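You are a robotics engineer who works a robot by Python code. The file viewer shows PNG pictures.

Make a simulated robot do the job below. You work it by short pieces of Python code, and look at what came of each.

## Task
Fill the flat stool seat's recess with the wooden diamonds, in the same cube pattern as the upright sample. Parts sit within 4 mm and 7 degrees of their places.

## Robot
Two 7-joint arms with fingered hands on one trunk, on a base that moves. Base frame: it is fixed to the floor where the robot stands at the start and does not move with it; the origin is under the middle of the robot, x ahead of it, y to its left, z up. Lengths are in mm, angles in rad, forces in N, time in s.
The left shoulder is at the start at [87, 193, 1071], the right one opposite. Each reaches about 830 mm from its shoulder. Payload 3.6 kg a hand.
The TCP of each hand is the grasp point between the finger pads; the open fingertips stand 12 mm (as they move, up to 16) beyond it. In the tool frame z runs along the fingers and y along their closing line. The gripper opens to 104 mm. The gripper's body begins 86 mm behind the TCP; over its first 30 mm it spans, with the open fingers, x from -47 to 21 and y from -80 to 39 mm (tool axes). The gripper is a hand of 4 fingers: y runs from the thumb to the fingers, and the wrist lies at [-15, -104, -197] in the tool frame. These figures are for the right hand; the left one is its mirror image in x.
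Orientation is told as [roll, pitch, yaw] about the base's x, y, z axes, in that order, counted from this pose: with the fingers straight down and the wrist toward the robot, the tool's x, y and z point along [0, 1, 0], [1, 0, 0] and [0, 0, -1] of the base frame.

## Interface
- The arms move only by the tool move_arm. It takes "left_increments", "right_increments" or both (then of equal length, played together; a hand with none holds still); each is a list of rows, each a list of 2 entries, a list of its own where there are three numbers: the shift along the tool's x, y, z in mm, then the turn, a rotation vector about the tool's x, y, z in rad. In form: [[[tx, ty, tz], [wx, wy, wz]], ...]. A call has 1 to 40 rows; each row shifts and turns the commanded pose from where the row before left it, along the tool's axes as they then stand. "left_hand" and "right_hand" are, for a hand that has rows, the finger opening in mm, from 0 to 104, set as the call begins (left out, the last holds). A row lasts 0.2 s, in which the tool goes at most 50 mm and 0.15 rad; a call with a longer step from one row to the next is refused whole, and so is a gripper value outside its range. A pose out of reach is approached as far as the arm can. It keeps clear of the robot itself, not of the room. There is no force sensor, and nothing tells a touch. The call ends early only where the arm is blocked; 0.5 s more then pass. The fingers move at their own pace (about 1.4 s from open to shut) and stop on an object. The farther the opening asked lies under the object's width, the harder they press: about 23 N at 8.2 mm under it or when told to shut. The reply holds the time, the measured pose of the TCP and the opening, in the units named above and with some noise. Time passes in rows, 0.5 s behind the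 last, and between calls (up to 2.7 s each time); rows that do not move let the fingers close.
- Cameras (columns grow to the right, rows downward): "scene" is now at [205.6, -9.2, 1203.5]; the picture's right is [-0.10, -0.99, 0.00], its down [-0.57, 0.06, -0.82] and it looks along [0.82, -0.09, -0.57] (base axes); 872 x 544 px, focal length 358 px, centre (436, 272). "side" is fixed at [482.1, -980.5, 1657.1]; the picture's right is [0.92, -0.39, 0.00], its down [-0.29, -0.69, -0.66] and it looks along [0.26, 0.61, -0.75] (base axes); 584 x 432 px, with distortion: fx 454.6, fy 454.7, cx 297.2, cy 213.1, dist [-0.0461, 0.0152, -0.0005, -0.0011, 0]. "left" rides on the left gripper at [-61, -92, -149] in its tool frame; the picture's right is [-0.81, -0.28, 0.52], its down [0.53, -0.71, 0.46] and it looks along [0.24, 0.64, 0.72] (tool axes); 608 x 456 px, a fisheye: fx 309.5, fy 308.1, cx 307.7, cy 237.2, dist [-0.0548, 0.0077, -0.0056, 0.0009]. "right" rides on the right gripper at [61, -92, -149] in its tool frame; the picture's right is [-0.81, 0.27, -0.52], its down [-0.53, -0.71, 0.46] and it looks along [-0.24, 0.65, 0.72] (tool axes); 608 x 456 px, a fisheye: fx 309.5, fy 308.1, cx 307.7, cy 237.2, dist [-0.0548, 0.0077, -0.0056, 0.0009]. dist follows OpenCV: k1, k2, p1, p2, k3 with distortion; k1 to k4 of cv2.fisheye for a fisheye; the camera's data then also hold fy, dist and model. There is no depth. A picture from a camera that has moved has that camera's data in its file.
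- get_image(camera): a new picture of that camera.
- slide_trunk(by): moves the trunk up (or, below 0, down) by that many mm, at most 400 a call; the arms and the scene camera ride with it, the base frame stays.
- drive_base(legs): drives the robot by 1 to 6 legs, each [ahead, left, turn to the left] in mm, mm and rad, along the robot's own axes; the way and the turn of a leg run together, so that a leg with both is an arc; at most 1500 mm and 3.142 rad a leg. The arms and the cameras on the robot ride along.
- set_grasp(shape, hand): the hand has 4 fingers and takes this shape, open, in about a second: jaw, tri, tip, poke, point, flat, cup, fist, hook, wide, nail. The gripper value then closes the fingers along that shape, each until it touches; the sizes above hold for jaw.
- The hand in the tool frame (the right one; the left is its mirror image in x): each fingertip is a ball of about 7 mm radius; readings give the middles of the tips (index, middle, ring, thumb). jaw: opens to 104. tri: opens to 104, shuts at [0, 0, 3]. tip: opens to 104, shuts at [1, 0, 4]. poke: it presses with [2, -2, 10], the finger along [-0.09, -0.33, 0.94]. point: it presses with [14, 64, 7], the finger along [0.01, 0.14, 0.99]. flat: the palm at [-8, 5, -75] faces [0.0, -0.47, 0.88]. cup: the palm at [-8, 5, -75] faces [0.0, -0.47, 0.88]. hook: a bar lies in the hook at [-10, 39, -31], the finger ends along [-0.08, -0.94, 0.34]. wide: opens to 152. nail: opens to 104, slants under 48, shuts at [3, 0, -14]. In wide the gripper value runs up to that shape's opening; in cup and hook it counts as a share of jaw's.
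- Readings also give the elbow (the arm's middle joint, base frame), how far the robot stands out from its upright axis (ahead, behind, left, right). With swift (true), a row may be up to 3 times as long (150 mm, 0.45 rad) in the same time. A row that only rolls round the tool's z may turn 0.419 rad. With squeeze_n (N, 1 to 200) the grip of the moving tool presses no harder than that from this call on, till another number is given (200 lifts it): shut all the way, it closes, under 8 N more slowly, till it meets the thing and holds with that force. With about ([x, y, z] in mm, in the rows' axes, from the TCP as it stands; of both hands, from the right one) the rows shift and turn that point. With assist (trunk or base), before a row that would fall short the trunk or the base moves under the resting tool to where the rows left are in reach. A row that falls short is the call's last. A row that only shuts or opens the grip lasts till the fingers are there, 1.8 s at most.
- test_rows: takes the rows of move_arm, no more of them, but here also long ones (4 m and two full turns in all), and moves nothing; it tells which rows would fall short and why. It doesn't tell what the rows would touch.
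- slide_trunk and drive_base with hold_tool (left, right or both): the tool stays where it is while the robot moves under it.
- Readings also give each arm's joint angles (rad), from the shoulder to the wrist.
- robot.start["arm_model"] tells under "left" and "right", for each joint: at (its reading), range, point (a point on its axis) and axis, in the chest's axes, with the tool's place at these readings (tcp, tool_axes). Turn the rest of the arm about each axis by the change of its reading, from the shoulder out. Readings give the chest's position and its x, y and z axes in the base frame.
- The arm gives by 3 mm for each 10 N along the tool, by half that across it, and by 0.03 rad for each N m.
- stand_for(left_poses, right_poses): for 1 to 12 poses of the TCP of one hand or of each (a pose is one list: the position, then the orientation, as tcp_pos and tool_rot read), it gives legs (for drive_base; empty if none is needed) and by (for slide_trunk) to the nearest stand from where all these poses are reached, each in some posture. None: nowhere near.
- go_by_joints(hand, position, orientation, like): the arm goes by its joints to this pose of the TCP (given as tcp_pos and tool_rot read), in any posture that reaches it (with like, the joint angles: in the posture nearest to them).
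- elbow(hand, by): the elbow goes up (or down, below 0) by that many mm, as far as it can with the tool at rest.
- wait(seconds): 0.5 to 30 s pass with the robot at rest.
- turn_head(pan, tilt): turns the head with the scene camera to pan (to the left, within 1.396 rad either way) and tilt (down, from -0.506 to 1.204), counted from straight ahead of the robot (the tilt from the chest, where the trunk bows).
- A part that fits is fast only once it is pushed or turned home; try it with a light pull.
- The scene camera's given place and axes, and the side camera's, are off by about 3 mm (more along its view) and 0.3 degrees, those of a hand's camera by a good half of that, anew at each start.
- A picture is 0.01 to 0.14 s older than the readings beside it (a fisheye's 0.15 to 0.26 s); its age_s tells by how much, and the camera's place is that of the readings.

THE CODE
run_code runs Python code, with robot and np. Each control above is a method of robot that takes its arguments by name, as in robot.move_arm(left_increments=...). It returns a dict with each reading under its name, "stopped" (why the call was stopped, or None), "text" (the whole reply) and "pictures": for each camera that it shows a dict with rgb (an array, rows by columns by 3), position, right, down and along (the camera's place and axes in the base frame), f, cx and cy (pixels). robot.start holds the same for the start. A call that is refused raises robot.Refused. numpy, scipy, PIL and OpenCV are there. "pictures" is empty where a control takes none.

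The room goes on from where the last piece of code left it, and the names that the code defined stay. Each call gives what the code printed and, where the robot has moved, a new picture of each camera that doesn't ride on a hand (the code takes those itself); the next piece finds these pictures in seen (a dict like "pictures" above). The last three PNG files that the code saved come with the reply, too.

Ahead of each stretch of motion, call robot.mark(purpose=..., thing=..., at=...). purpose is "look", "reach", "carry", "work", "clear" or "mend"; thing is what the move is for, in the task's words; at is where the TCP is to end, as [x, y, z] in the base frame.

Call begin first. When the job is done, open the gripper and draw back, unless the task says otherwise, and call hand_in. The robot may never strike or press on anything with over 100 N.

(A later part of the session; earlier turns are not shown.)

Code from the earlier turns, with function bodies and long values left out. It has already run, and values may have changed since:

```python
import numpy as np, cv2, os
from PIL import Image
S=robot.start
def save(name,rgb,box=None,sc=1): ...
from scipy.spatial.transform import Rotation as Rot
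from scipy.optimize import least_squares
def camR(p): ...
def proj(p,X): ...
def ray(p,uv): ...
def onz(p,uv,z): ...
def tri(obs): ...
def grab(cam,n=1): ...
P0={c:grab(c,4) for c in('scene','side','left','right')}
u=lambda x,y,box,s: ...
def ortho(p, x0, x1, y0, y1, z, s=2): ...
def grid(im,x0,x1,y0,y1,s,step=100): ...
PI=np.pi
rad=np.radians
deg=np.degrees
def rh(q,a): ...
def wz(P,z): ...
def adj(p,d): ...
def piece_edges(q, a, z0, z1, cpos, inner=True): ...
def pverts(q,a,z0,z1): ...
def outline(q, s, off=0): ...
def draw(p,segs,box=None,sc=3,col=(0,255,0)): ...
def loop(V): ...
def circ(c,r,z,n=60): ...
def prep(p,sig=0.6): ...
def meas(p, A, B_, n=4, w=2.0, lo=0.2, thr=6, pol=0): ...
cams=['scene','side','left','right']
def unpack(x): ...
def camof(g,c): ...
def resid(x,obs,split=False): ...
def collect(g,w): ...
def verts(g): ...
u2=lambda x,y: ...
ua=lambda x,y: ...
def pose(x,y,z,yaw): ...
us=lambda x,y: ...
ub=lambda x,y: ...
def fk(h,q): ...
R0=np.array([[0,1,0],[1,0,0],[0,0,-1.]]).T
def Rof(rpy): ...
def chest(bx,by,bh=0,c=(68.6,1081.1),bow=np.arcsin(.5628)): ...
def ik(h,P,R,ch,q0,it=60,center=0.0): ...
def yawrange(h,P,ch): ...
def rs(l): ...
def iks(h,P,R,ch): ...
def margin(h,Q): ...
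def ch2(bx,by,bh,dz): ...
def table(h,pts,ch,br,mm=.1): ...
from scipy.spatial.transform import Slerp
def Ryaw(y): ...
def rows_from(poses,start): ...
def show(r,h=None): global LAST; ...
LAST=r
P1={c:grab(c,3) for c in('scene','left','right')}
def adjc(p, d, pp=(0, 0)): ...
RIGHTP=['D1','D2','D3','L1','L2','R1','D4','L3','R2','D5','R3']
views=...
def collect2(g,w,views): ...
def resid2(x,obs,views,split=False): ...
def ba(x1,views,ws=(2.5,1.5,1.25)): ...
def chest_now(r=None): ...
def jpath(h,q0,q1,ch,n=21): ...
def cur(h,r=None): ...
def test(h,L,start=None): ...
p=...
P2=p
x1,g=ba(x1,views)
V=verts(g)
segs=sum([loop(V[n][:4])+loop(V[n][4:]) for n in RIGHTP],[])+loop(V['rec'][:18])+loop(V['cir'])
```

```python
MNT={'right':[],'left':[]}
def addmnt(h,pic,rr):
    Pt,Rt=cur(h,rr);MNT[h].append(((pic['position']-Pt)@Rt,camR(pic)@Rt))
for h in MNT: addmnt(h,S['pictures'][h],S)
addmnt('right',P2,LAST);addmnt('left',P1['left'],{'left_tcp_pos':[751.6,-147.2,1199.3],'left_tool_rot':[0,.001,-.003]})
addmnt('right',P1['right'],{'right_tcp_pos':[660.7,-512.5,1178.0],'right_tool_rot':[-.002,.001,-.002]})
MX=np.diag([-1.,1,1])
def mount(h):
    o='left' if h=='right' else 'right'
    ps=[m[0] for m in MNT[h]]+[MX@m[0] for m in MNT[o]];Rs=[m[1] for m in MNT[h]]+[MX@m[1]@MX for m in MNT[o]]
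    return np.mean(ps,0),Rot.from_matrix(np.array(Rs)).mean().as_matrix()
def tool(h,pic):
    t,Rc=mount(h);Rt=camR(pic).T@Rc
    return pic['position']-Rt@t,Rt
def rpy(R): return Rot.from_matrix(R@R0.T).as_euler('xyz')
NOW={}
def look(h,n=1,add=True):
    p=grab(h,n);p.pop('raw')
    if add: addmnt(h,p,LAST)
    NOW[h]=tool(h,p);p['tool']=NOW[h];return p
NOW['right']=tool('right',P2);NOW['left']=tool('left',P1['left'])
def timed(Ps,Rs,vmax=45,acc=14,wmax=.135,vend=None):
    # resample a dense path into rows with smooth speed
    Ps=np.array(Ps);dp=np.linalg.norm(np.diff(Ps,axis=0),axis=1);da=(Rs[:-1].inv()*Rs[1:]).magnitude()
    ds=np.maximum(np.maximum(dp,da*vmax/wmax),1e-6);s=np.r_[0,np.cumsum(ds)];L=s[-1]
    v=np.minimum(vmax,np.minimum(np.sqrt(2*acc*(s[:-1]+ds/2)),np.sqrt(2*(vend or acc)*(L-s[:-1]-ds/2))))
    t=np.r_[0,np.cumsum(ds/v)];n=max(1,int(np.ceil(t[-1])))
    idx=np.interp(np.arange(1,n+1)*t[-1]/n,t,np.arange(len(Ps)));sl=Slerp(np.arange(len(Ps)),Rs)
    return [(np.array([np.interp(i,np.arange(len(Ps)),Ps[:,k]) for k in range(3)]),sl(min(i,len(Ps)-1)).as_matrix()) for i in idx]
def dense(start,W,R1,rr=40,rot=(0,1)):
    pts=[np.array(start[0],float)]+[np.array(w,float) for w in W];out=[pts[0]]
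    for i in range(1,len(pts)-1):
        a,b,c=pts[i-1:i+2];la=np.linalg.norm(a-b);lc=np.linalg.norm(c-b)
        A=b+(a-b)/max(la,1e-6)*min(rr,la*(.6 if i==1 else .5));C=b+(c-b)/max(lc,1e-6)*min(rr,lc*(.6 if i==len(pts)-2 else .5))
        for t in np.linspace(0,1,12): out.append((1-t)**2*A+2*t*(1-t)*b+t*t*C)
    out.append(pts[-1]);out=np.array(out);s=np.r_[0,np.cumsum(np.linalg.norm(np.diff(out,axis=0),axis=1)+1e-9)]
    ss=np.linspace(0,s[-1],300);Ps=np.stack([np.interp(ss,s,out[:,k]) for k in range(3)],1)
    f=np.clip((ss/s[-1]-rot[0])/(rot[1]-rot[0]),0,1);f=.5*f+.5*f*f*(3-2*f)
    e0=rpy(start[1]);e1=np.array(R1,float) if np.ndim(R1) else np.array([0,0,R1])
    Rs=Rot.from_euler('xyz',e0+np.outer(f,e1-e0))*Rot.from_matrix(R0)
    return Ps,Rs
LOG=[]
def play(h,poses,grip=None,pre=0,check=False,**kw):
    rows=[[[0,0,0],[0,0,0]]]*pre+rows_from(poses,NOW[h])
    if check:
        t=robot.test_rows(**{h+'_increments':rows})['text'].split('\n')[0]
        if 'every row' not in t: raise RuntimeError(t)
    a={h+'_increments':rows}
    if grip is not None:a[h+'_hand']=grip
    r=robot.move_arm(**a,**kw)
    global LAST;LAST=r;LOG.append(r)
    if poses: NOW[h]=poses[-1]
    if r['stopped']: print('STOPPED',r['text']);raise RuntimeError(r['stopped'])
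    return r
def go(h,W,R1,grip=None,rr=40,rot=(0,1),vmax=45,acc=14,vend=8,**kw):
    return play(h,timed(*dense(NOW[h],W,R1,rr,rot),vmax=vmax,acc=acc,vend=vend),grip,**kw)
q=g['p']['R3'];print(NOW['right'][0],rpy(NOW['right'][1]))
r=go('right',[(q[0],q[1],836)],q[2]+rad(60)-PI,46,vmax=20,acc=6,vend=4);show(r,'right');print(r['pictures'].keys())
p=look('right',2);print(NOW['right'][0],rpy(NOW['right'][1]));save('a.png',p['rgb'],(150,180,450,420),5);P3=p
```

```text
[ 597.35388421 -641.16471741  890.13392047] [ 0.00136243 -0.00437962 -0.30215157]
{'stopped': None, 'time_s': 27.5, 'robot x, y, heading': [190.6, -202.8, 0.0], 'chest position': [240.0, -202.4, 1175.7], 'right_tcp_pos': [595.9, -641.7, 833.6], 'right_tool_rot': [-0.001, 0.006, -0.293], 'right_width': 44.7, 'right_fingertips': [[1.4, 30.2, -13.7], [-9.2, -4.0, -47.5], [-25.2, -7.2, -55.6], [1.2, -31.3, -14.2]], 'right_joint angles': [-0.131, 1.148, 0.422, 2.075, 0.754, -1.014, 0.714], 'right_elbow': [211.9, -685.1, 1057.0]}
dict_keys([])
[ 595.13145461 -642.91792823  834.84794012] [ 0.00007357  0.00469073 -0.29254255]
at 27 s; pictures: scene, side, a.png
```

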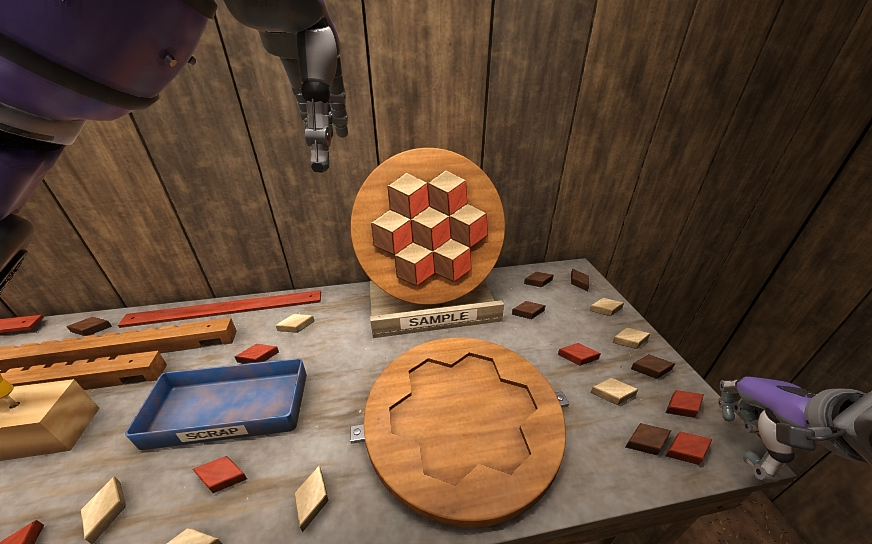

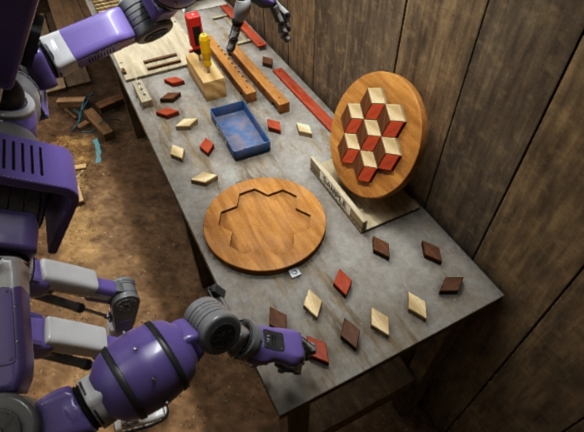

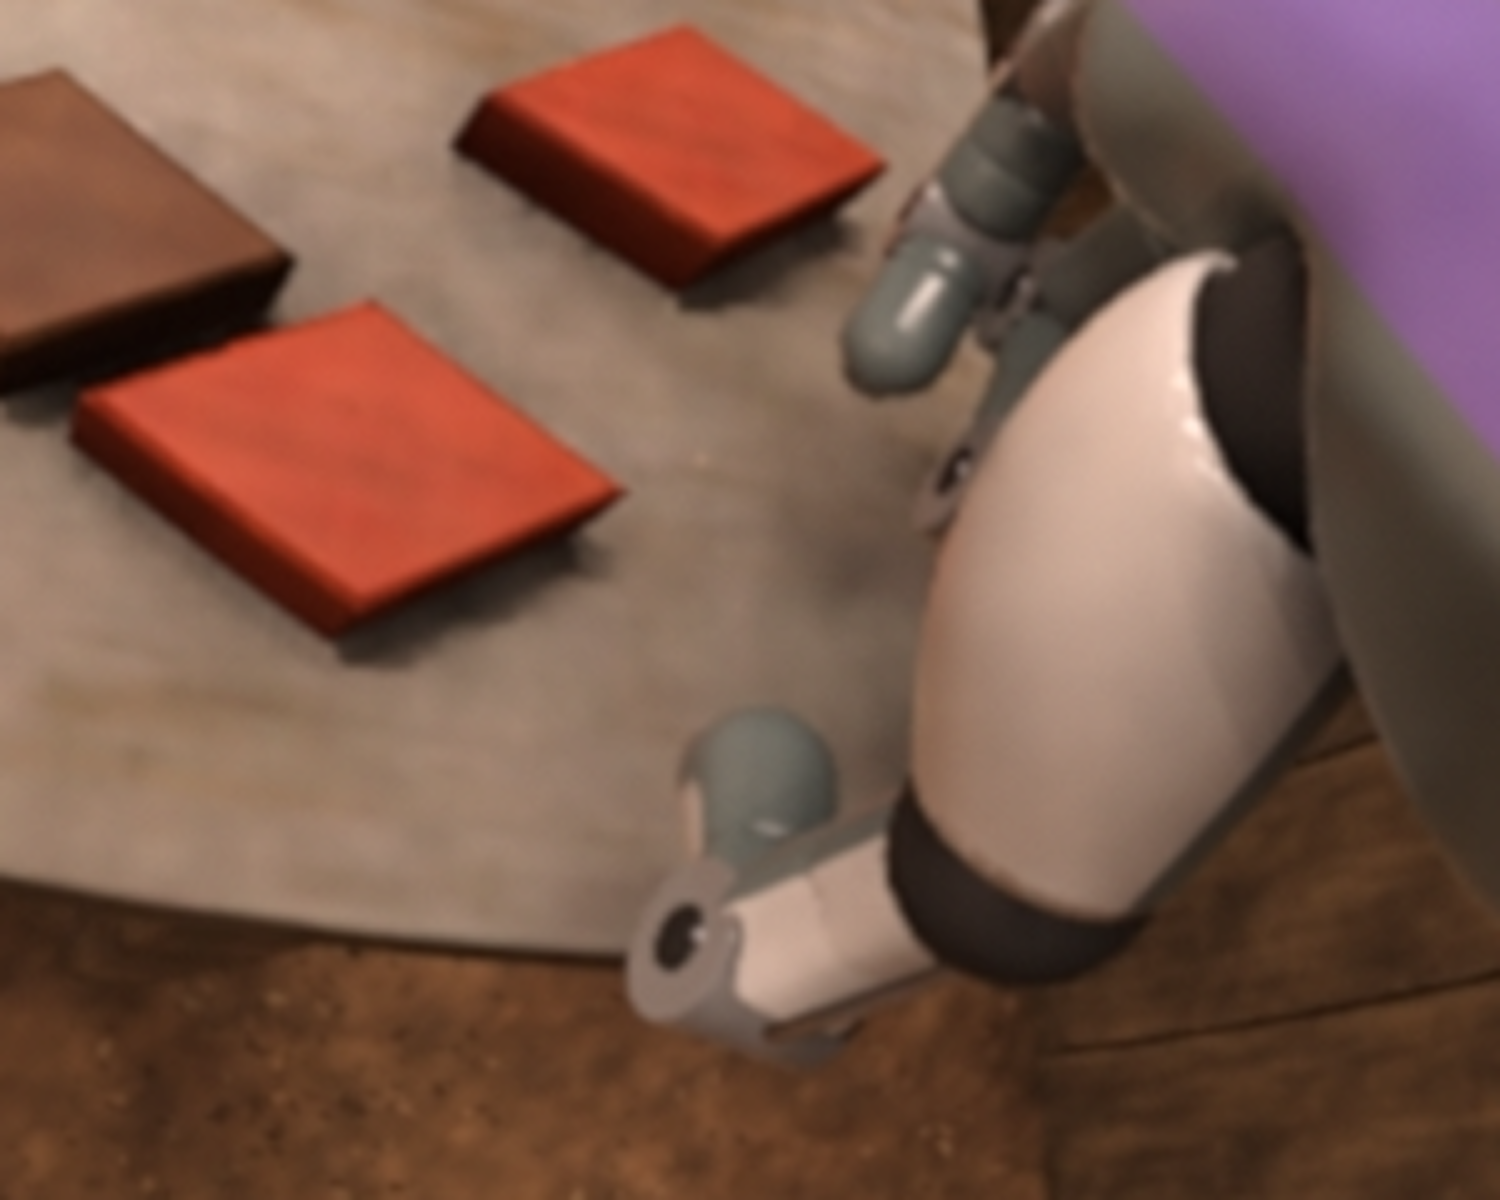

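```python
print(LAST['text'])
st=tool('right',P2)
ps=timed(*dense(st,[(q[0],q[1],836)],q[2]+rad(60)-PI,40,(0,1)),vmax=20,acc=6,vend=4)
for (a,b),row in zip(ps,rows_from(ps,st)): print(np.round(a,1),np.round(rpy(b),3),np.round(row[0],2),np.round(row[1],4))
def fitp(ps,q0,z0,z1,a=40.5,ws=(6,3,1.5),inner=True):
    q=np.array(q0,float)
    for w in ws:
        L=[]
        for p in ps:
            V=pverts(q,a,z0,z1)
            for i,j,k in piece_edges(q,a,0,0,p['position'],inner=inner):
                L+=[(p,i,j)+m for m in meas(p,V[i],V[j],5,w,.15)]
        def f(q):
            V=pverts(q,a,z0,z1);return np.array([(proj(o[0],V[o[1]]*(1-o[3])+V[o[2]]*o[3])-o[4])@o[5] for o in L])
        s=least_squares(f,q,loss='soft_l1',f_scale=.4,x_scale=[1,1,.03]);q=s.x
    return q,np.std(s.fun),len(L)
cam=lambda c,pic:adjc(pic,g['cam'][c],g['pp'])
c3=cam('right',P3);print(onz(c3,u(350,450,(150,180),5),818))
for n,q0_ in(('R3',np.r_[onz(c3,u(352,452,(150,180),5),818)[:2],rad(103)]),('D5',g['p']['D5']),('R2',g['p']['R2'])):
    qq,sd,k=fitp([c3],q0_,g['z0'],g['z1'],inner=False);print(n,qq[:2],deg(qq[2]),sd,k,g['p'][n][:2],deg(g['p'][n][2]))
save('a.png',P3['rgb'],None,2)
save('b.png',grab('scene',2)['rgb'],(600,350,872,510),6)
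print(os.listdir('pics'))
```

```text
time_s: 27.5
left_tcp_pos: [751.6, -147.2, 1199.6]
left_tool_rot: [0.0, 0.001, -0.003]
left_width: 103.6
left_shape: jaw
left_fingertips: [[-7.0, 57.2, 3.2], [10.7, 59.4, 3.9], [28.1, 59.8, 0.4], [0.0, -58.9, 1.7]]
left_joint angles: [2.11, 0.297, -0.831, 1.548, 0.922, -2.009, 0.883]
left_elbow: [561.6, 58.2, 1200.4]
right_tcp_pos: [595.9, -641.7, 833.6]
right_tool_rot: [-0.001, 0.006, -0.293]
right_width: 44.7
right_shape: nail
right_fingertips: [[1.4, 30.2, -13.7], [-9.2, -4.0, -47.5], [-25.2, -7.2, -55.6], [1.2, -31.3, -14.2]]
right_joint angles: [-0.131, 1.148, 0.422, 2.075, 0.754, -1.014, 0.714]
right_elbow: [211.9, -685.1, 1057.0]
right joints allow a turn about the tool's z of: [2.269, -3.491]
trunk travel left (down, up): [-400.0, 136.0]
robot x, y, heading: [190.6, -202.8, 0.0]
stands out: [641.0, 260.0, 338.0, 553.0]
chest position: [240.0, -202.4, 1175.7]
chest axes: [[0.8805, -0.0014, -0.474], [0.0015, 1.0, 0.0], [0.474, -0.0007, 0.8805]]
head pan, tilt: [-0.105, 0.607]
[ 597.4 -641.   886.8] [ 0.001 -0.004 -0.302] [-0.14 -0.08  3.05] [ 0.0001 -0.     -0.0003]
[ 597.1 -641.3  878.6] [ 0.001 -0.003 -0.301] [-0.38 -0.22  8.26] [ 0.0005 -0.0001 -0.001 ]
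[ 596.6 -641.8  865.3] [ 0.001 -0.002 -0.299] [-0.61 -0.35 13.3 ] [ 0.0012 -0.0003 -0.0022]
[ 596.2 -642.3  852.7] [ 0.    -0.001 -0.296] [-0.57 -0.32 12.54] [ 0.0012 -0.0003 -0.0022]
[ 595.9 -642.6  843.7] [ 0.    -0.    -0.295] [-0.41 -0.22  9.06] [ 0.0007 -0.0002 -0.0013]
[ 595.7 -642.8  838.1] [ 0.    -0.    -0.295] [-0.25 -0.13  5.57] [ 0.0003 -0.0001 -0.0006]
[ 595.6 -642.9  836. ] [ 0.     0.    -0.294] [-0.09 -0.05  2.1 ] [ 0.0001 -0.     -0.0002]
[ 602.17015048 -595.44995004  818.        ]
R3 [ 603.73062278 -595.9223825 ] 98.61768851810187 0.4875976778801203 16 [ 595.60133748 -642.86382081] 103.13408798833119
D5 [ 621.37728039 -548.74708669] 97.34232735382521 0.035830616920617675 16 [ 622.27922622 -547.19759033] 97.13177340470028
R2 [ 669.90031208 -639.12889198] 102.402261012616 0.16507179501745195 16 [ 670.45244606 -637.37093441] 102.07237727552439
['001_scene.png', '020_scene.png', '053_scene.png', '025_side.png', '014_right.json', '015_right.json', '016_right.json', '054_scene.json', '047_right.json', '009_side.png', '000_scene.png', '034_left.json', '039_right.json', '053_scene.json', '031_scene.json', '000_left.json', '015_right.png', '025_side.json', '000_left.png', '002_scene.png', '030_scene.json', '036_left.png', '039_right.png', '038_right.png', '008_side.json', '010_left.json', '020_scene.json', '049_side.json', '029_right.json', '033_scene.png', '000_scene.json', '047_right.png', '052_right.png', '030_side.json', '020_side.png', '025_scene.json', '049_scene.json', '020_side.json', '029_right.png', '013_left.json', '054_scene.png', '011_left.png', '006_side.json', '001_side.png', '001_side.json', '005_scene.png', '037_right.png', '013_left.png', '016_right.png', '051_right.json', '005_scene.json', '012_left.png', '003_scene.json', '003_scene.png', '000_right.png',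 '011_left.json', '009_side.json', '006_side.png', '030_side.png', '007_side.json', '034_left.png', '049_scene.png', '007_side.png', '010_left.png', '045_scene.png', '014_right.png', '030_scene.png', '035_left.png', '025_scene.png', '049_side.png', '032_scene.png', '048_right.png', '055_scene.png', '017_right.json', '053_side.json', '053_side.png', '035_left.json', '052_right.json', '045_scene.json', '037_right.json', '045_side.png', '004_scene.json', '032_scene.json', '033_scene.json', '002_scene.json', '000_side.json', '004_scene.png', '031_scene.png', '051_right.png', '008_side.png', '012_left.json', '055_scene.json', '036_left.json', '038_right.json', '048_right.json', '001_scene.json', '000_right.json', '000_side.png', '045_side.json', '017_right.png']
at 27 s; pictures: a.png, b.png
```

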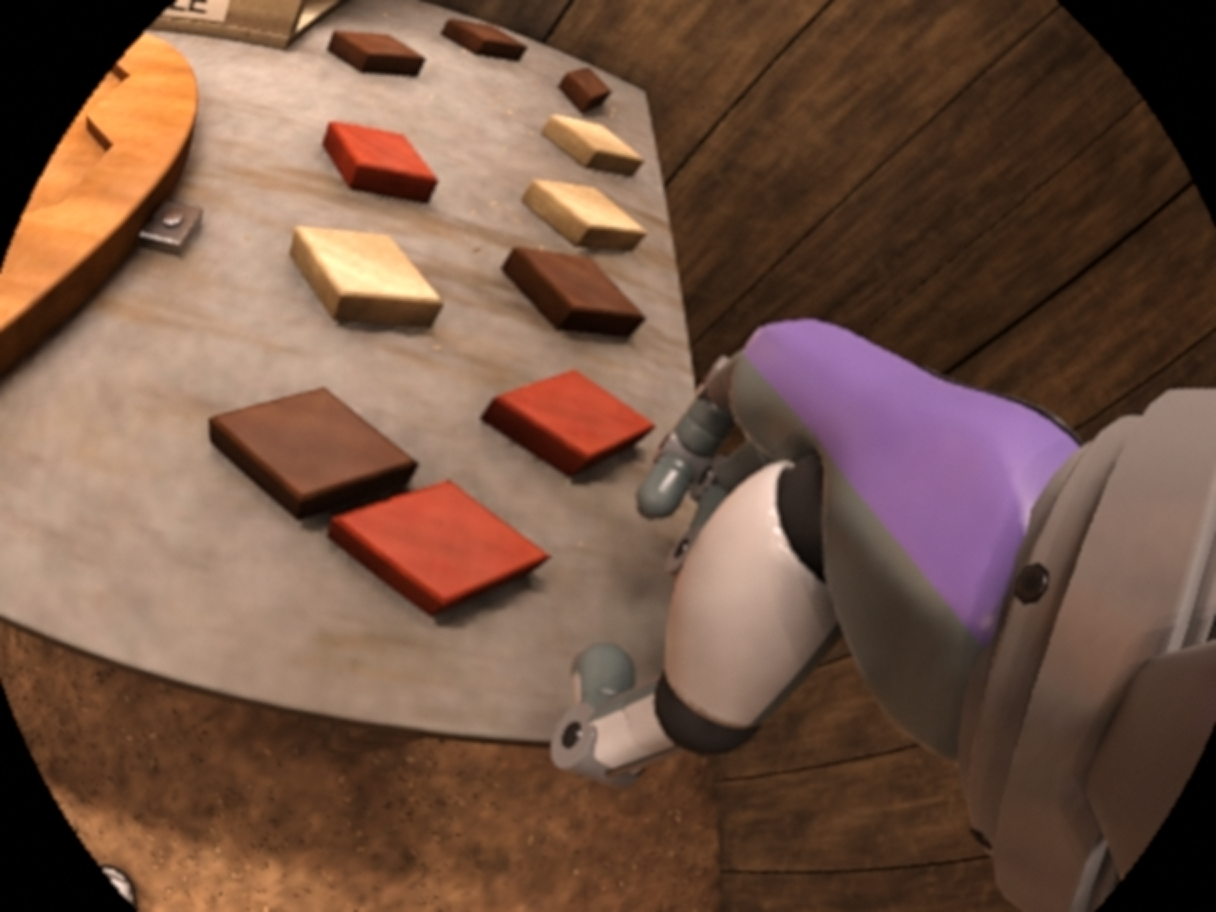

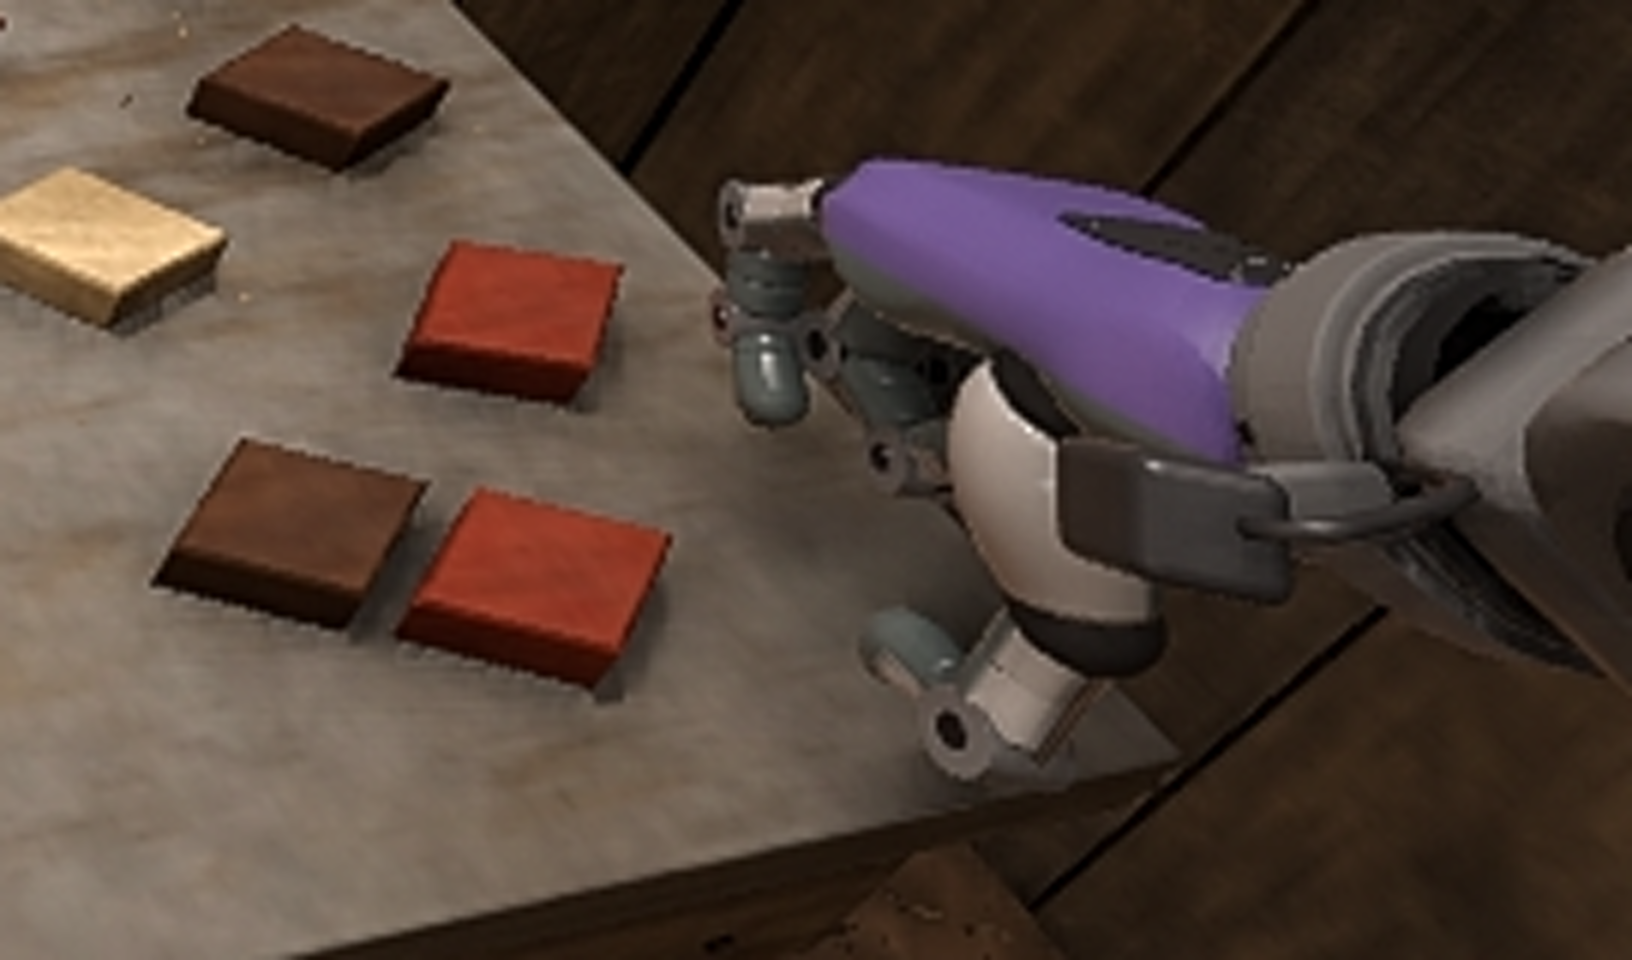

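```python
for n in('D5','R2','L3','D4'):
    print(n,[np.round(fitp([cam('right',pp)],g['p'][n],g['z0'],g['z1'],inner=False,ws=(3,1.5))[0][:2]-g['p'][n][:2],2) for pp in(P2,P3)])
def tipdraw(h,pic,r,c,box=(230,200,400,400),sc=6,rr=7.5):
    Pt,Rt=pic['tool'];segs=[]
    for t in (r[h+'_fingertips'][0],r[h+'_fingertips'][3]):
        X=Pt+Rt@np.array(t);d=X-c['position'];d/=np.linalg.norm(d);a=np.cross(d,[0,0,1]);a/=np.linalg.norm(a);b=np.cross(d,a)
        an=np.arange(24)*PI/12;segs+=loop(X+rr*(np.outer(np.cos(an),a)+np.outer(np.sin(an),b)))
    return draw(c,segs,box,sc)
Image.fromarray(np.hstack([tipdraw('right',P3,LAST,P3,(270,220,370,380),8),tipdraw('right',P3,LAST,c3,(270,220,370,380),8)])).save('a.png')
print(MNT['right'])
a=grab('right',6)['rgb'];save('b.png',np.clip(a[225:275,305:355].astype(float)*1.6,0,255).astype(np.uint8),None,16)
```

```text
D5 [array([-0.17, -0.25]), array([-0.9 , -1.55])]
R2 [array([0.13, 0.23]), array([-0.57, -1.85])]
L3 [array([ 0.15, -0.11]), array([-0.25, -1.32])]
D4 [array([ 0.06, -0.11]), array([-0.27, -1.39])]
[(array([  60.34235638,  -91.44097083, -149.44359765]), array([[-0.81113696,  0.2755334 , -0.51588582],
       [-0.53174441, -0.71471686,  0.45434314],
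       [-0.24352558,  0.64285392,  0.72624661]])), (array([  61.69551288,  -91.91808096, -149.43854952]), array([[-0.80864005,  0.27526165, -0.5199349 ],
       [-0.53483819, -0.7120987 ,  0.45482255],
       [-0.24504976,  0.64586877,  0.72305197]])), (array([  61.32073528,  -90.97227308, -148.9320414 ]), array([[-0.81139957,  0.27633407, -0.51504389],
       [-0.53223032, -0.71351997,  0.45565354],
       [-0.2415815 ,  0.64383906,  0.72602317]])), (array([  59.31486279,  -91.85503422, -150.41096948]), array([[-0.81102866,  0.27462372, -0.51654073],
       [-0.53212475, -0.71316066,  0.45633883],
       [-0.24305506,  0.64496798,  0.72452781]]))]
at 27 s; pictures: a.png, b.png
```

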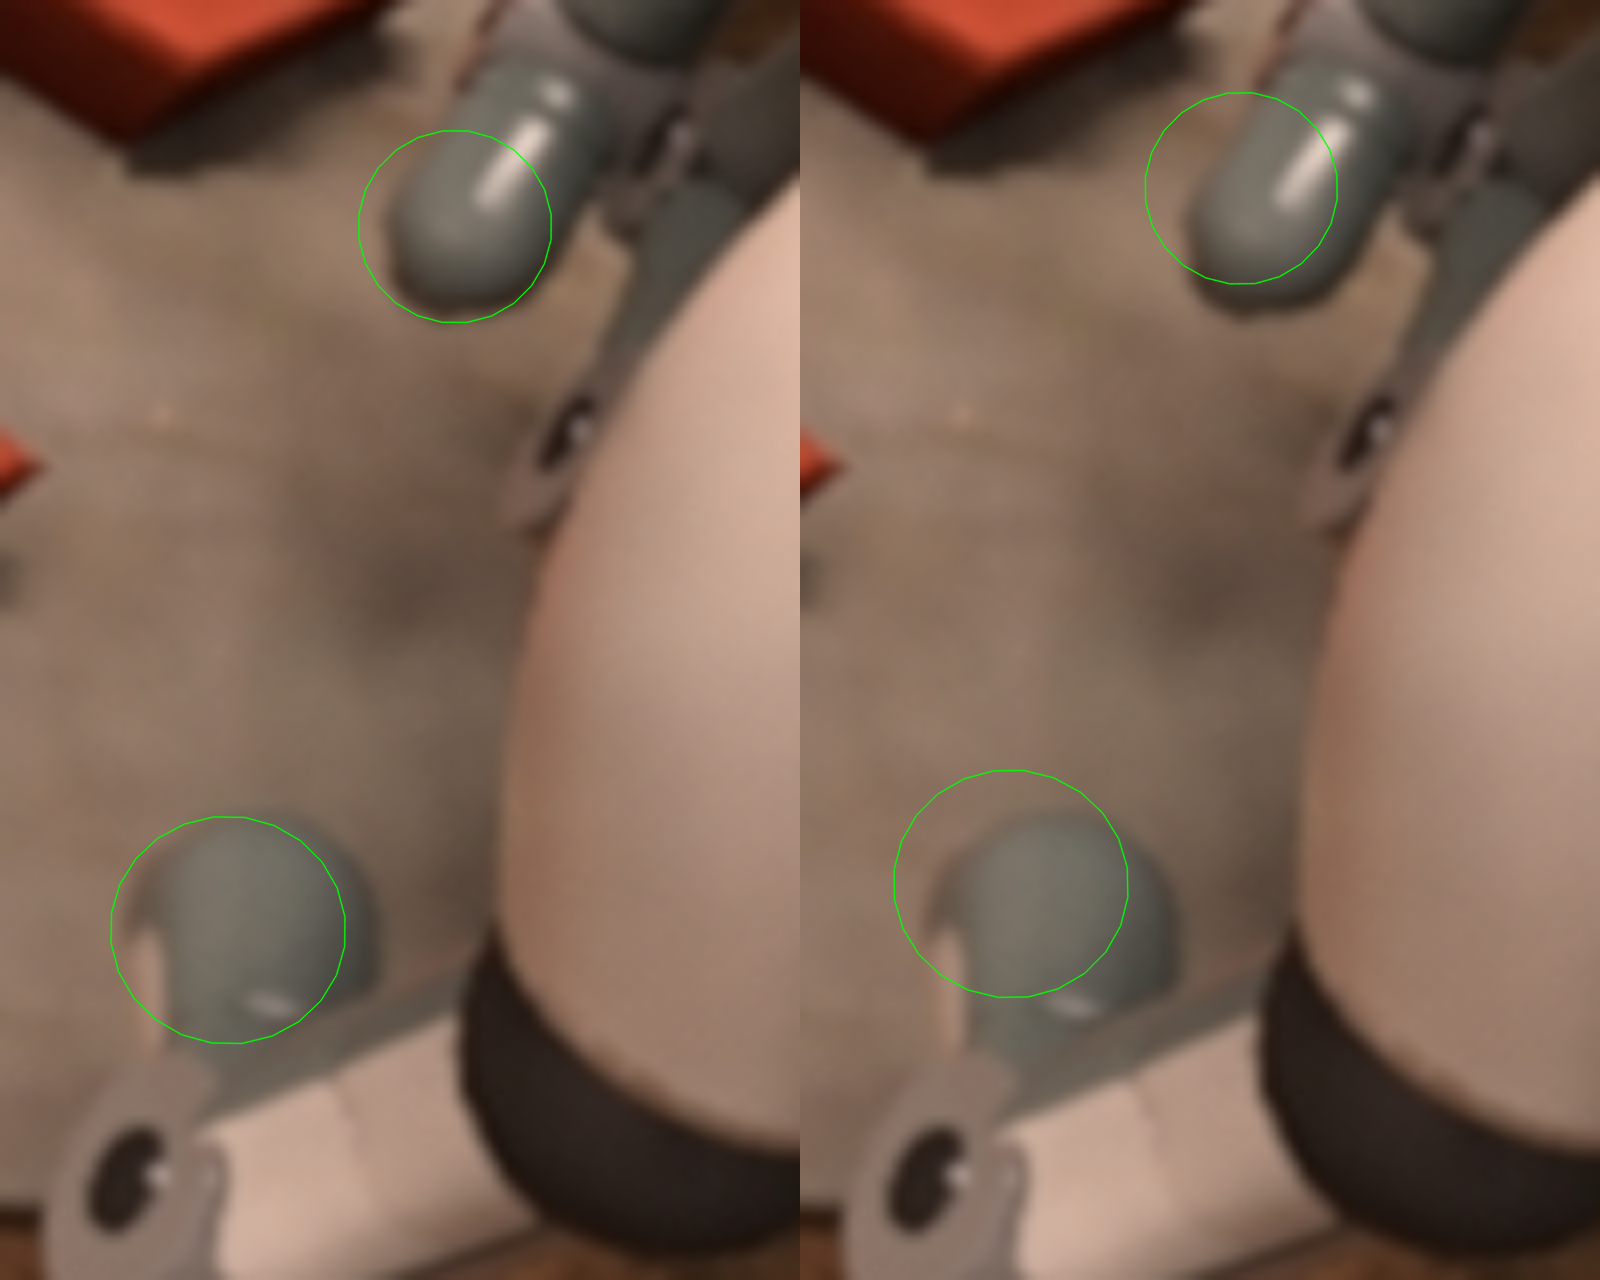

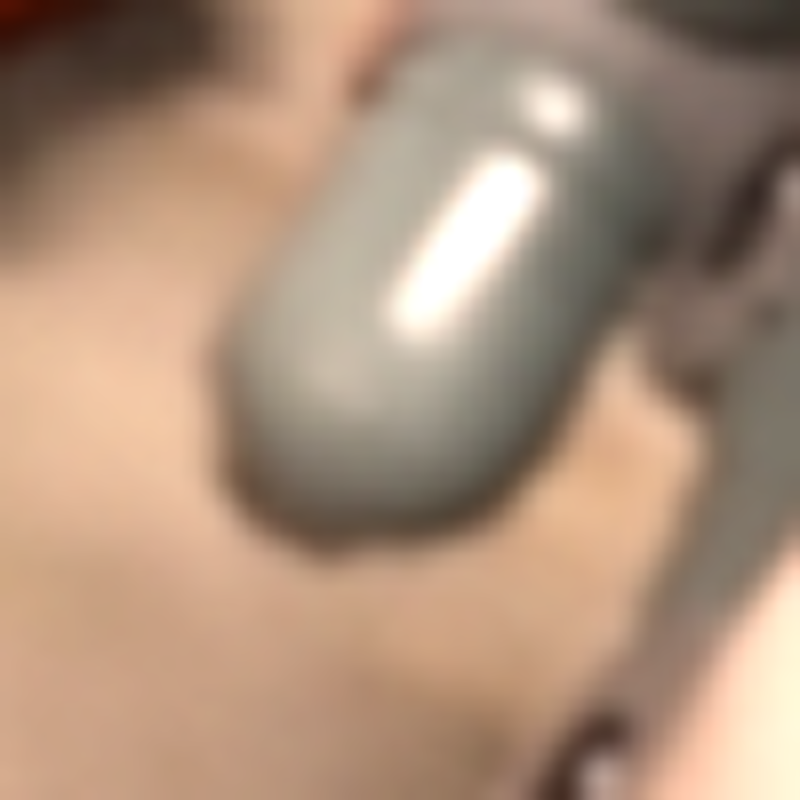

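```python
P0['left']['tool']=tool('left',P0['left']);P2['tool']=tool('right',P2)
Image.fromarray(np.hstack([tipdraw('left',P0['left'],S,P0['left'],(270,200,380,420),5),tipdraw('right',P2,{'right_fingertips':[[0.3,58.1,1.8],0,0,[0.2,-59.8,2.3]]},P2,(240,200,350,420),5)])).save('a.png')
TIPS=[('right',np.array([1.4,30.2,-13.7]),np.array(u(472,232,(270,220),8))),('right',np.array([1.2,-31.3,-14.2]),np.array(u(255,935,(270,220),8)))]
def camtool(h,d,pp):
    t,Rc=mount(h);p={k:P0[h][k] for k in('f','fy','cx','cy','dist','model')}
    p['position']=t;p['right'],p['down'],p['along']=Rc
    return adjc(p,d,pp)
views.append(('right',P3,[n for n in RIGHTP if n not in('R3','D5')],False))
NB=len(x1)
def vcam(g,xv,i,views): return adjc(views[i][1],g['cam'][views[i][0]]+xv[6*i:6*i+6],g['pp'])
def resid3(X,obs,views,split=False):
    g=unpack(X[:NB]);xv=X[NB:];V=verts(g);r=[]
    for i,L in enumerate(obs):
        p=vcam(g,xv,i,views)
        Y=np.array([V[o[0]][o[1]]*(1-o[3])+V[o[0]][o[2]]*o[3] for o in L])
        r.append(((proj(p,Y)-np.array([o[4] for o in L]))*np.array([o[5] for o in L])).sum(1)/.8)
    if split:return r
    for c in cams:
        k=1 if c in('scene','side') else .6
        r.append(g['cam'][c]/np.r_[2*k,2*k,3*k,[.0035*k]*3])
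    r.append(xv/np.tile([.7,.7,.7,.001,.001,.001],len(views)))
    for h,t,uv in TIPS:r.append((proj(camtool(h,g['cam'][h],g['pp']),t)-uv)/.8)
    r.append([(g['off']-1)/1]);r.append((g['pp']+.5)/.3)
    return np.concatenate(r)
obs=collect2(g,2.5,views)
X=np.r_[x1,np.zeros(6*len(views))]
X=least_squares(resid3,X,args=(obs,views),loss='soft_l1',f_scale=1.5,x_scale='jac',max_nfev=10).x
g=unpack(X[:NB]);print(np.round(X[:11],2),deg(X[9]),g['pp'],[round(float(np.std(r)*.8),2) for r in resid3(X,obs,views,True)])
for c in cams:print(c,np.round(g['cam'][c][:3],1),np.round(deg(g['cam'][c][3:]),2))
print(np.round(X[NB:].reshape(-1,6)*[1,1,1,1000,1000,1000],1))
for n in RIGHTP:print(n,np.round(g['p'][n][:2],1),round(deg(g['p'][n][2]),1),end='; ')
```

```text
[  40.53  800.56  816.98  823.88  815.86   42.08    0.64  691.9  -287.36    0.07  147.39] 4.2442811868941615 [-0.23756069 -0.38381939] [0.38, 0.38, 0.43, 0.47, 0.32, 0.51, 0.25, 0.54]
scene [2.1 0.1 5.9] [ 0.05  0.15 -0.16]
side [-1.3 -1.5  2.9] [-0.06 -0.12  0.05]
left [-1.4  0.4 -0.1] [-0.06 -0.02  0.09]
right [-1.1 -0.6  0.2] [0.06 0.15 0.01]
[[ 0.1  0.2  0.  -0.   0.2 -0.1]
 [-0.1 -0.2  0.1 -0.1 -0.2  0.1]
 [-0.4  0.1 -0.  -0.2 -0.1  0.3]
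 [ 0.3  0.2  0.2  0.3  0.1 -0.4]
 [ 0.1 -0.2  0.2  0.1  0.  -0.1]
 [ 0.9 -0.1 -0.2 -0.1 -0.2  0.3]
 [ 0.   0.6 -0.1  0.1 -0.   0. ]
 [-1.  -0.2  0.1  0.1  0.4  0.2]]
D1 [1017.6 -520.3] 96.2; D2 [1005.4 -613.7] 8.1; D3 [ 915.4 -462.9] 93.2; L1 [ 907.2 -628.1] 90.1; L2 [ 815.9 -629.7] 91.2; R1 [ 788.8 -514.8] 74.7; D4 [ 748.1 -629.7] 82.8; L3 [ 706.7 -537.3] 79.9; R2 [ 673.3 -635.1] 101.9; D5 [ 624.9 -544.9] 97.0; R3 [ 598.2 -640.6] 103.2;
at 27 s; pictures: a.png
```

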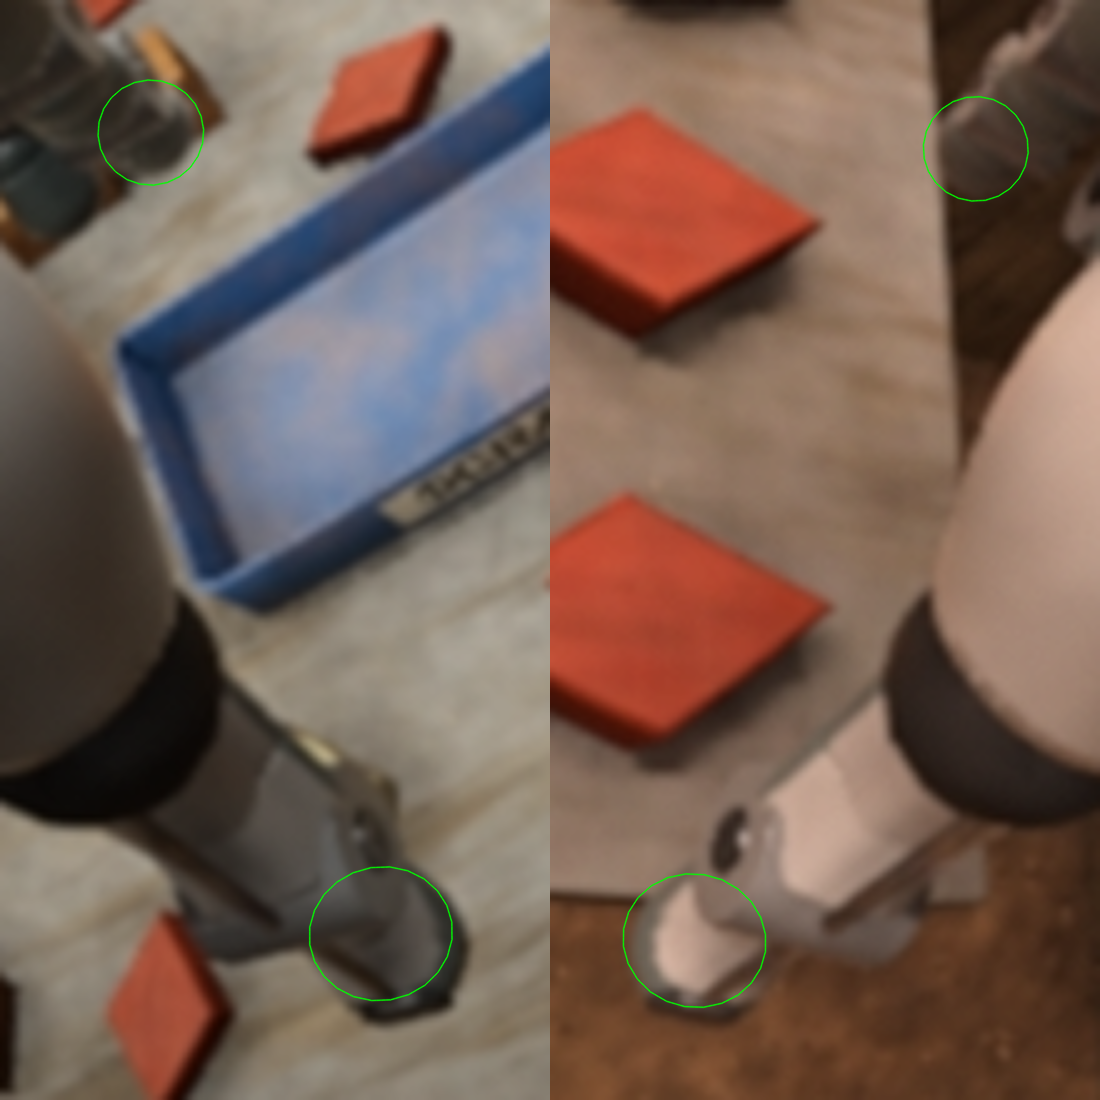

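```python
cam=lambda c,pic:adjc(pic,g['cam'][c],g['pp'])
c3=cam('right',P3);ps=grab('scene',4);cs=cam('scene',ps);Pt,Rt=P3['tool']
uh=lambda x,y:u(x,y,(150,180),5);uq=lambda x,y:u(x,y,(600,350),6)
for n,a,b in(('thumb joint',uh(680,938),uq(952,733)),('index joint',uh(915,210),uq(722,318)),('thumb tip',uh(760,780),uq(897,642)),('index tip',uh(895,345),uq(772,395)),('middle joint',uh(955,480),uq(880,458))):
    X_,e=tri([(c3,a),(cs,b)]);print(n,np.round((X_-Pt)@Rt,1),e)
    d=ray(c3,a)@Rt;o=(c3['position']-Pt)@Rt;print('   at x=10',np.round(o+d*(10-o[0])/d[0],1))
save('a.png',np.clip(ps['rgb']*1.5,0,255).astype(np.uint8),(705,375,800,490),12)
pd=grab('side',4);save('b.png',np.clip(pd['rgb']*1.5,0,255).astype(np.uint8),(240,310,340,390),12)
```

```text
thumb joint [  5.  -50.6 -16.7] [array([-0.4, -0.8]), array([0.5, 0.3])]
   at x=10 [ 10.  -54.7 -29.1]
index joint [  6.   48.4 -16.1] [array([-0.8,  0.6]), array([ 0.2, -0.4])]
   at x=10 [ 10.   38.3 -26.5]
thumb tip [ -1.7 -26.3  -6.9] [array([-0.6, -2.4]), array([1.2, 1. ])]
   at x=10 [ 10.  -39.7 -34.3]
index tip [  0.3  31.9 -10.9] [array([-0.4,  0.4]), array([ 0. , -0.2])]
   at x=10 [ 10.   12.7 -32.8]
middle joint [ -6.8   9.6 -22.4] [array([-0.2,  0.3]), array([-0. , -0.2])]
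   at x=10 [ 10.  -14.9 -53.4]
at 27 s; pictures: a.png, b.png
```

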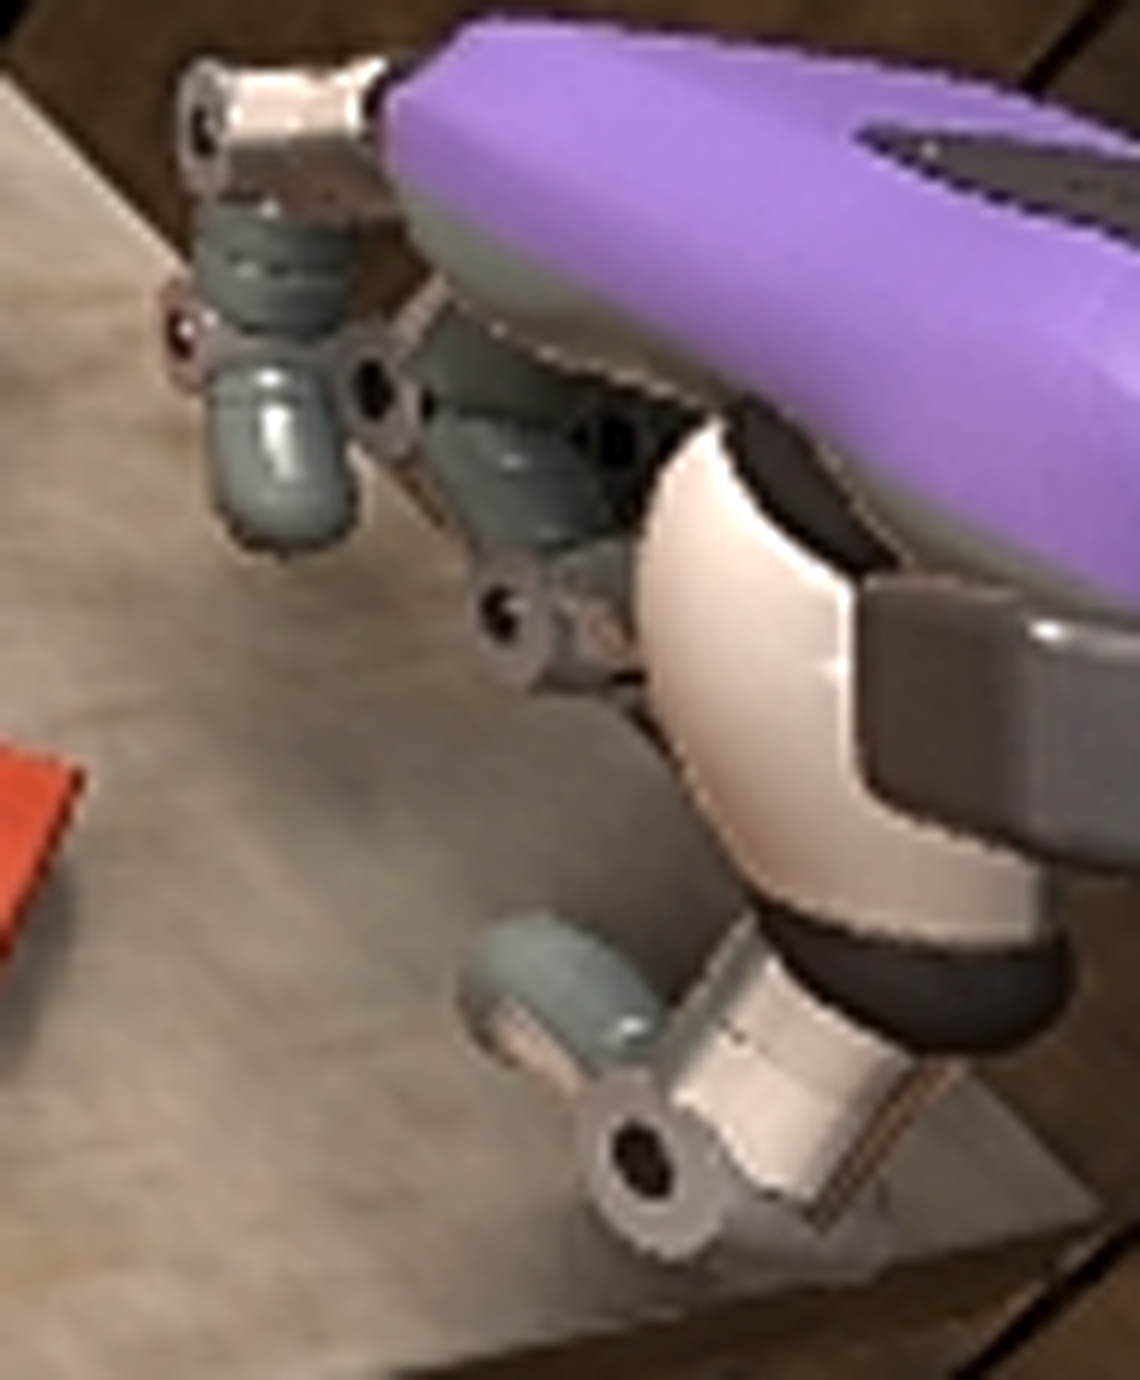

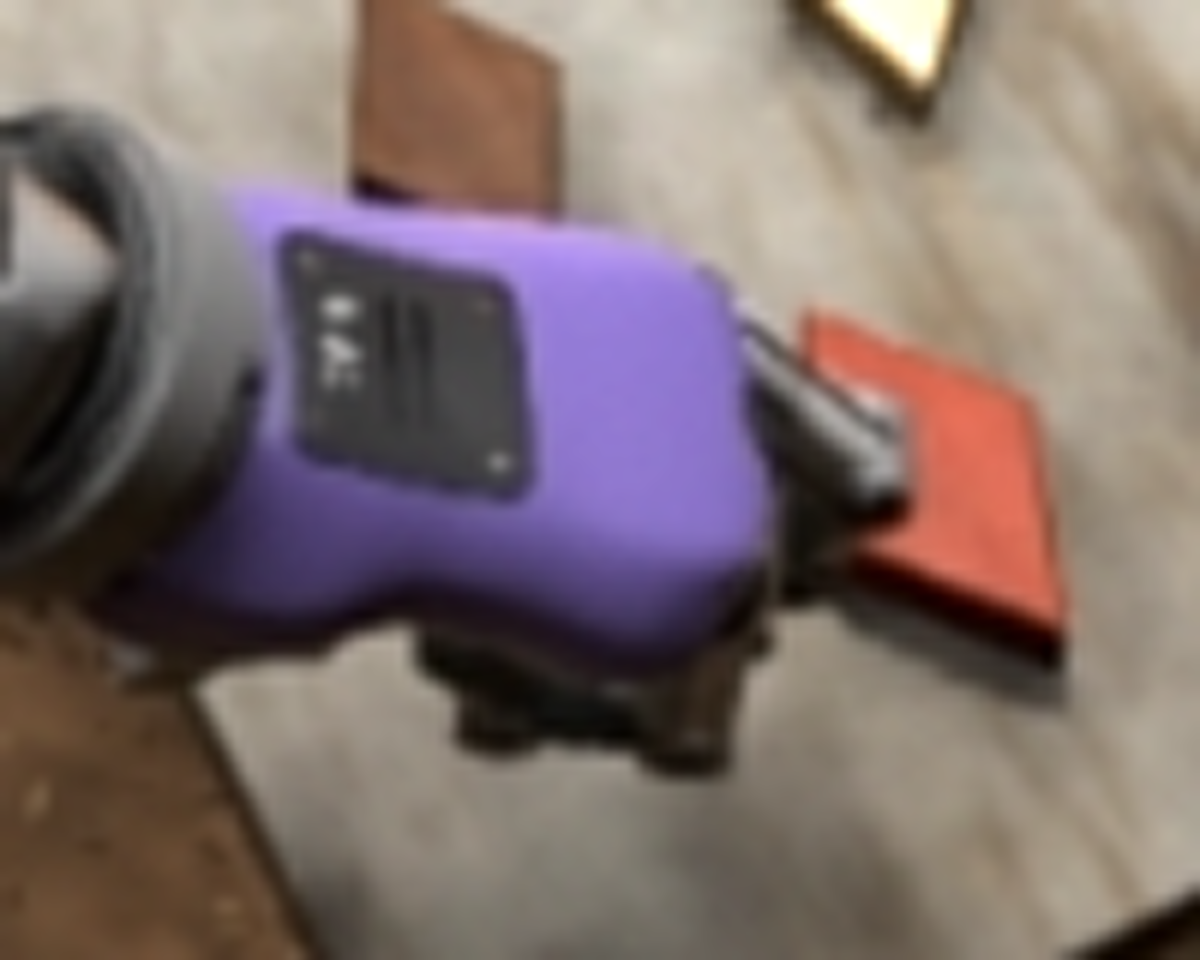

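```python
Z0,Z1=g['z0'],g['z1']
qR,sd,k=fitp([c3],[605,-594,rad(99)],Z0,Z1,inner=False,ws=(4,2,1.5));print(qR[:2],deg(qR[2]),sd,k)
robot.mark(purpose='mend',thing='red wooden diamond',at=[float(qR[0]),float(qR[1]),820])
yaw=qR[2]-rad(120)
r=go('right',[(qR[0],qR[1],850)],yaw,vmax=25,acc=10,vend=8)
r=robot.set_grasp(shape='tip',hand='right');LAST=r;print(r['right_fingertips'],r['right_width'])
robot.mark(purpose='reach',thing='red wooden diamond',at=[float(qR[0]),float(qR[1]),820])
r=go('right',[(qR[0],qR[1],836)],yaw,46,vmax=5,acc=3,vend=2);show(r,'right')
p=look('right',2);print(NOW['right'][0],rpy(NOW['right'][1]));P4=p
c=cam('right',p);qq,sd,k=fitp([c],qR,Z0,Z1,inner=False,ws=(4,2,1.5));print(qq[:2],deg(qq[2]),sd,k)
Image.fromarray(tipdraw('right',p,r,c,(220,200,400,400),6)).save('a.png')
```

```text
[ 606.49107911 -594.84903797] 96.83524464287103 0.3461933417893434 20
[[-0.2, 55.5, 3.4], [-9.2, -4.0, -47.5], [-25.2, -7.2, -55.6], [0.7, -56.1, 1.9]] 94.5
{'stopped': None, 'time_s': 31.4, 'robot x, y, heading': [190.6, -202.8, 0.0], 'chest position': [238.7, -202.9, 1175.4], 'right_tcp_pos': [606.8, -594.0, 838.0], 'right_tool_rot': [0.0, 0.001, -0.402], 'right_width': 45.0, 'right_fingertips': [[1.4, 28.0, 4.0], [-9.1, -4.0, -48.3], [-25.2, -7.2, -55.6], [0.2, -30.9, 3.0]], 'right_joint angles': [0.113, 1.197, 0.12, 2.183, 0.581, -1.182, 1.04], 'right_elbow': [243.2, -687.4, 1055.0]}
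[ 607.58428909 -593.49611106  838.47057777] [ 0.00037498 -0.00076844 -0.402872  ]
[ 608.18092869 -593.62838757] 97.35516895352976 0.2913657810657176 18
at 31 s; pictures: scene, side, a.png
```

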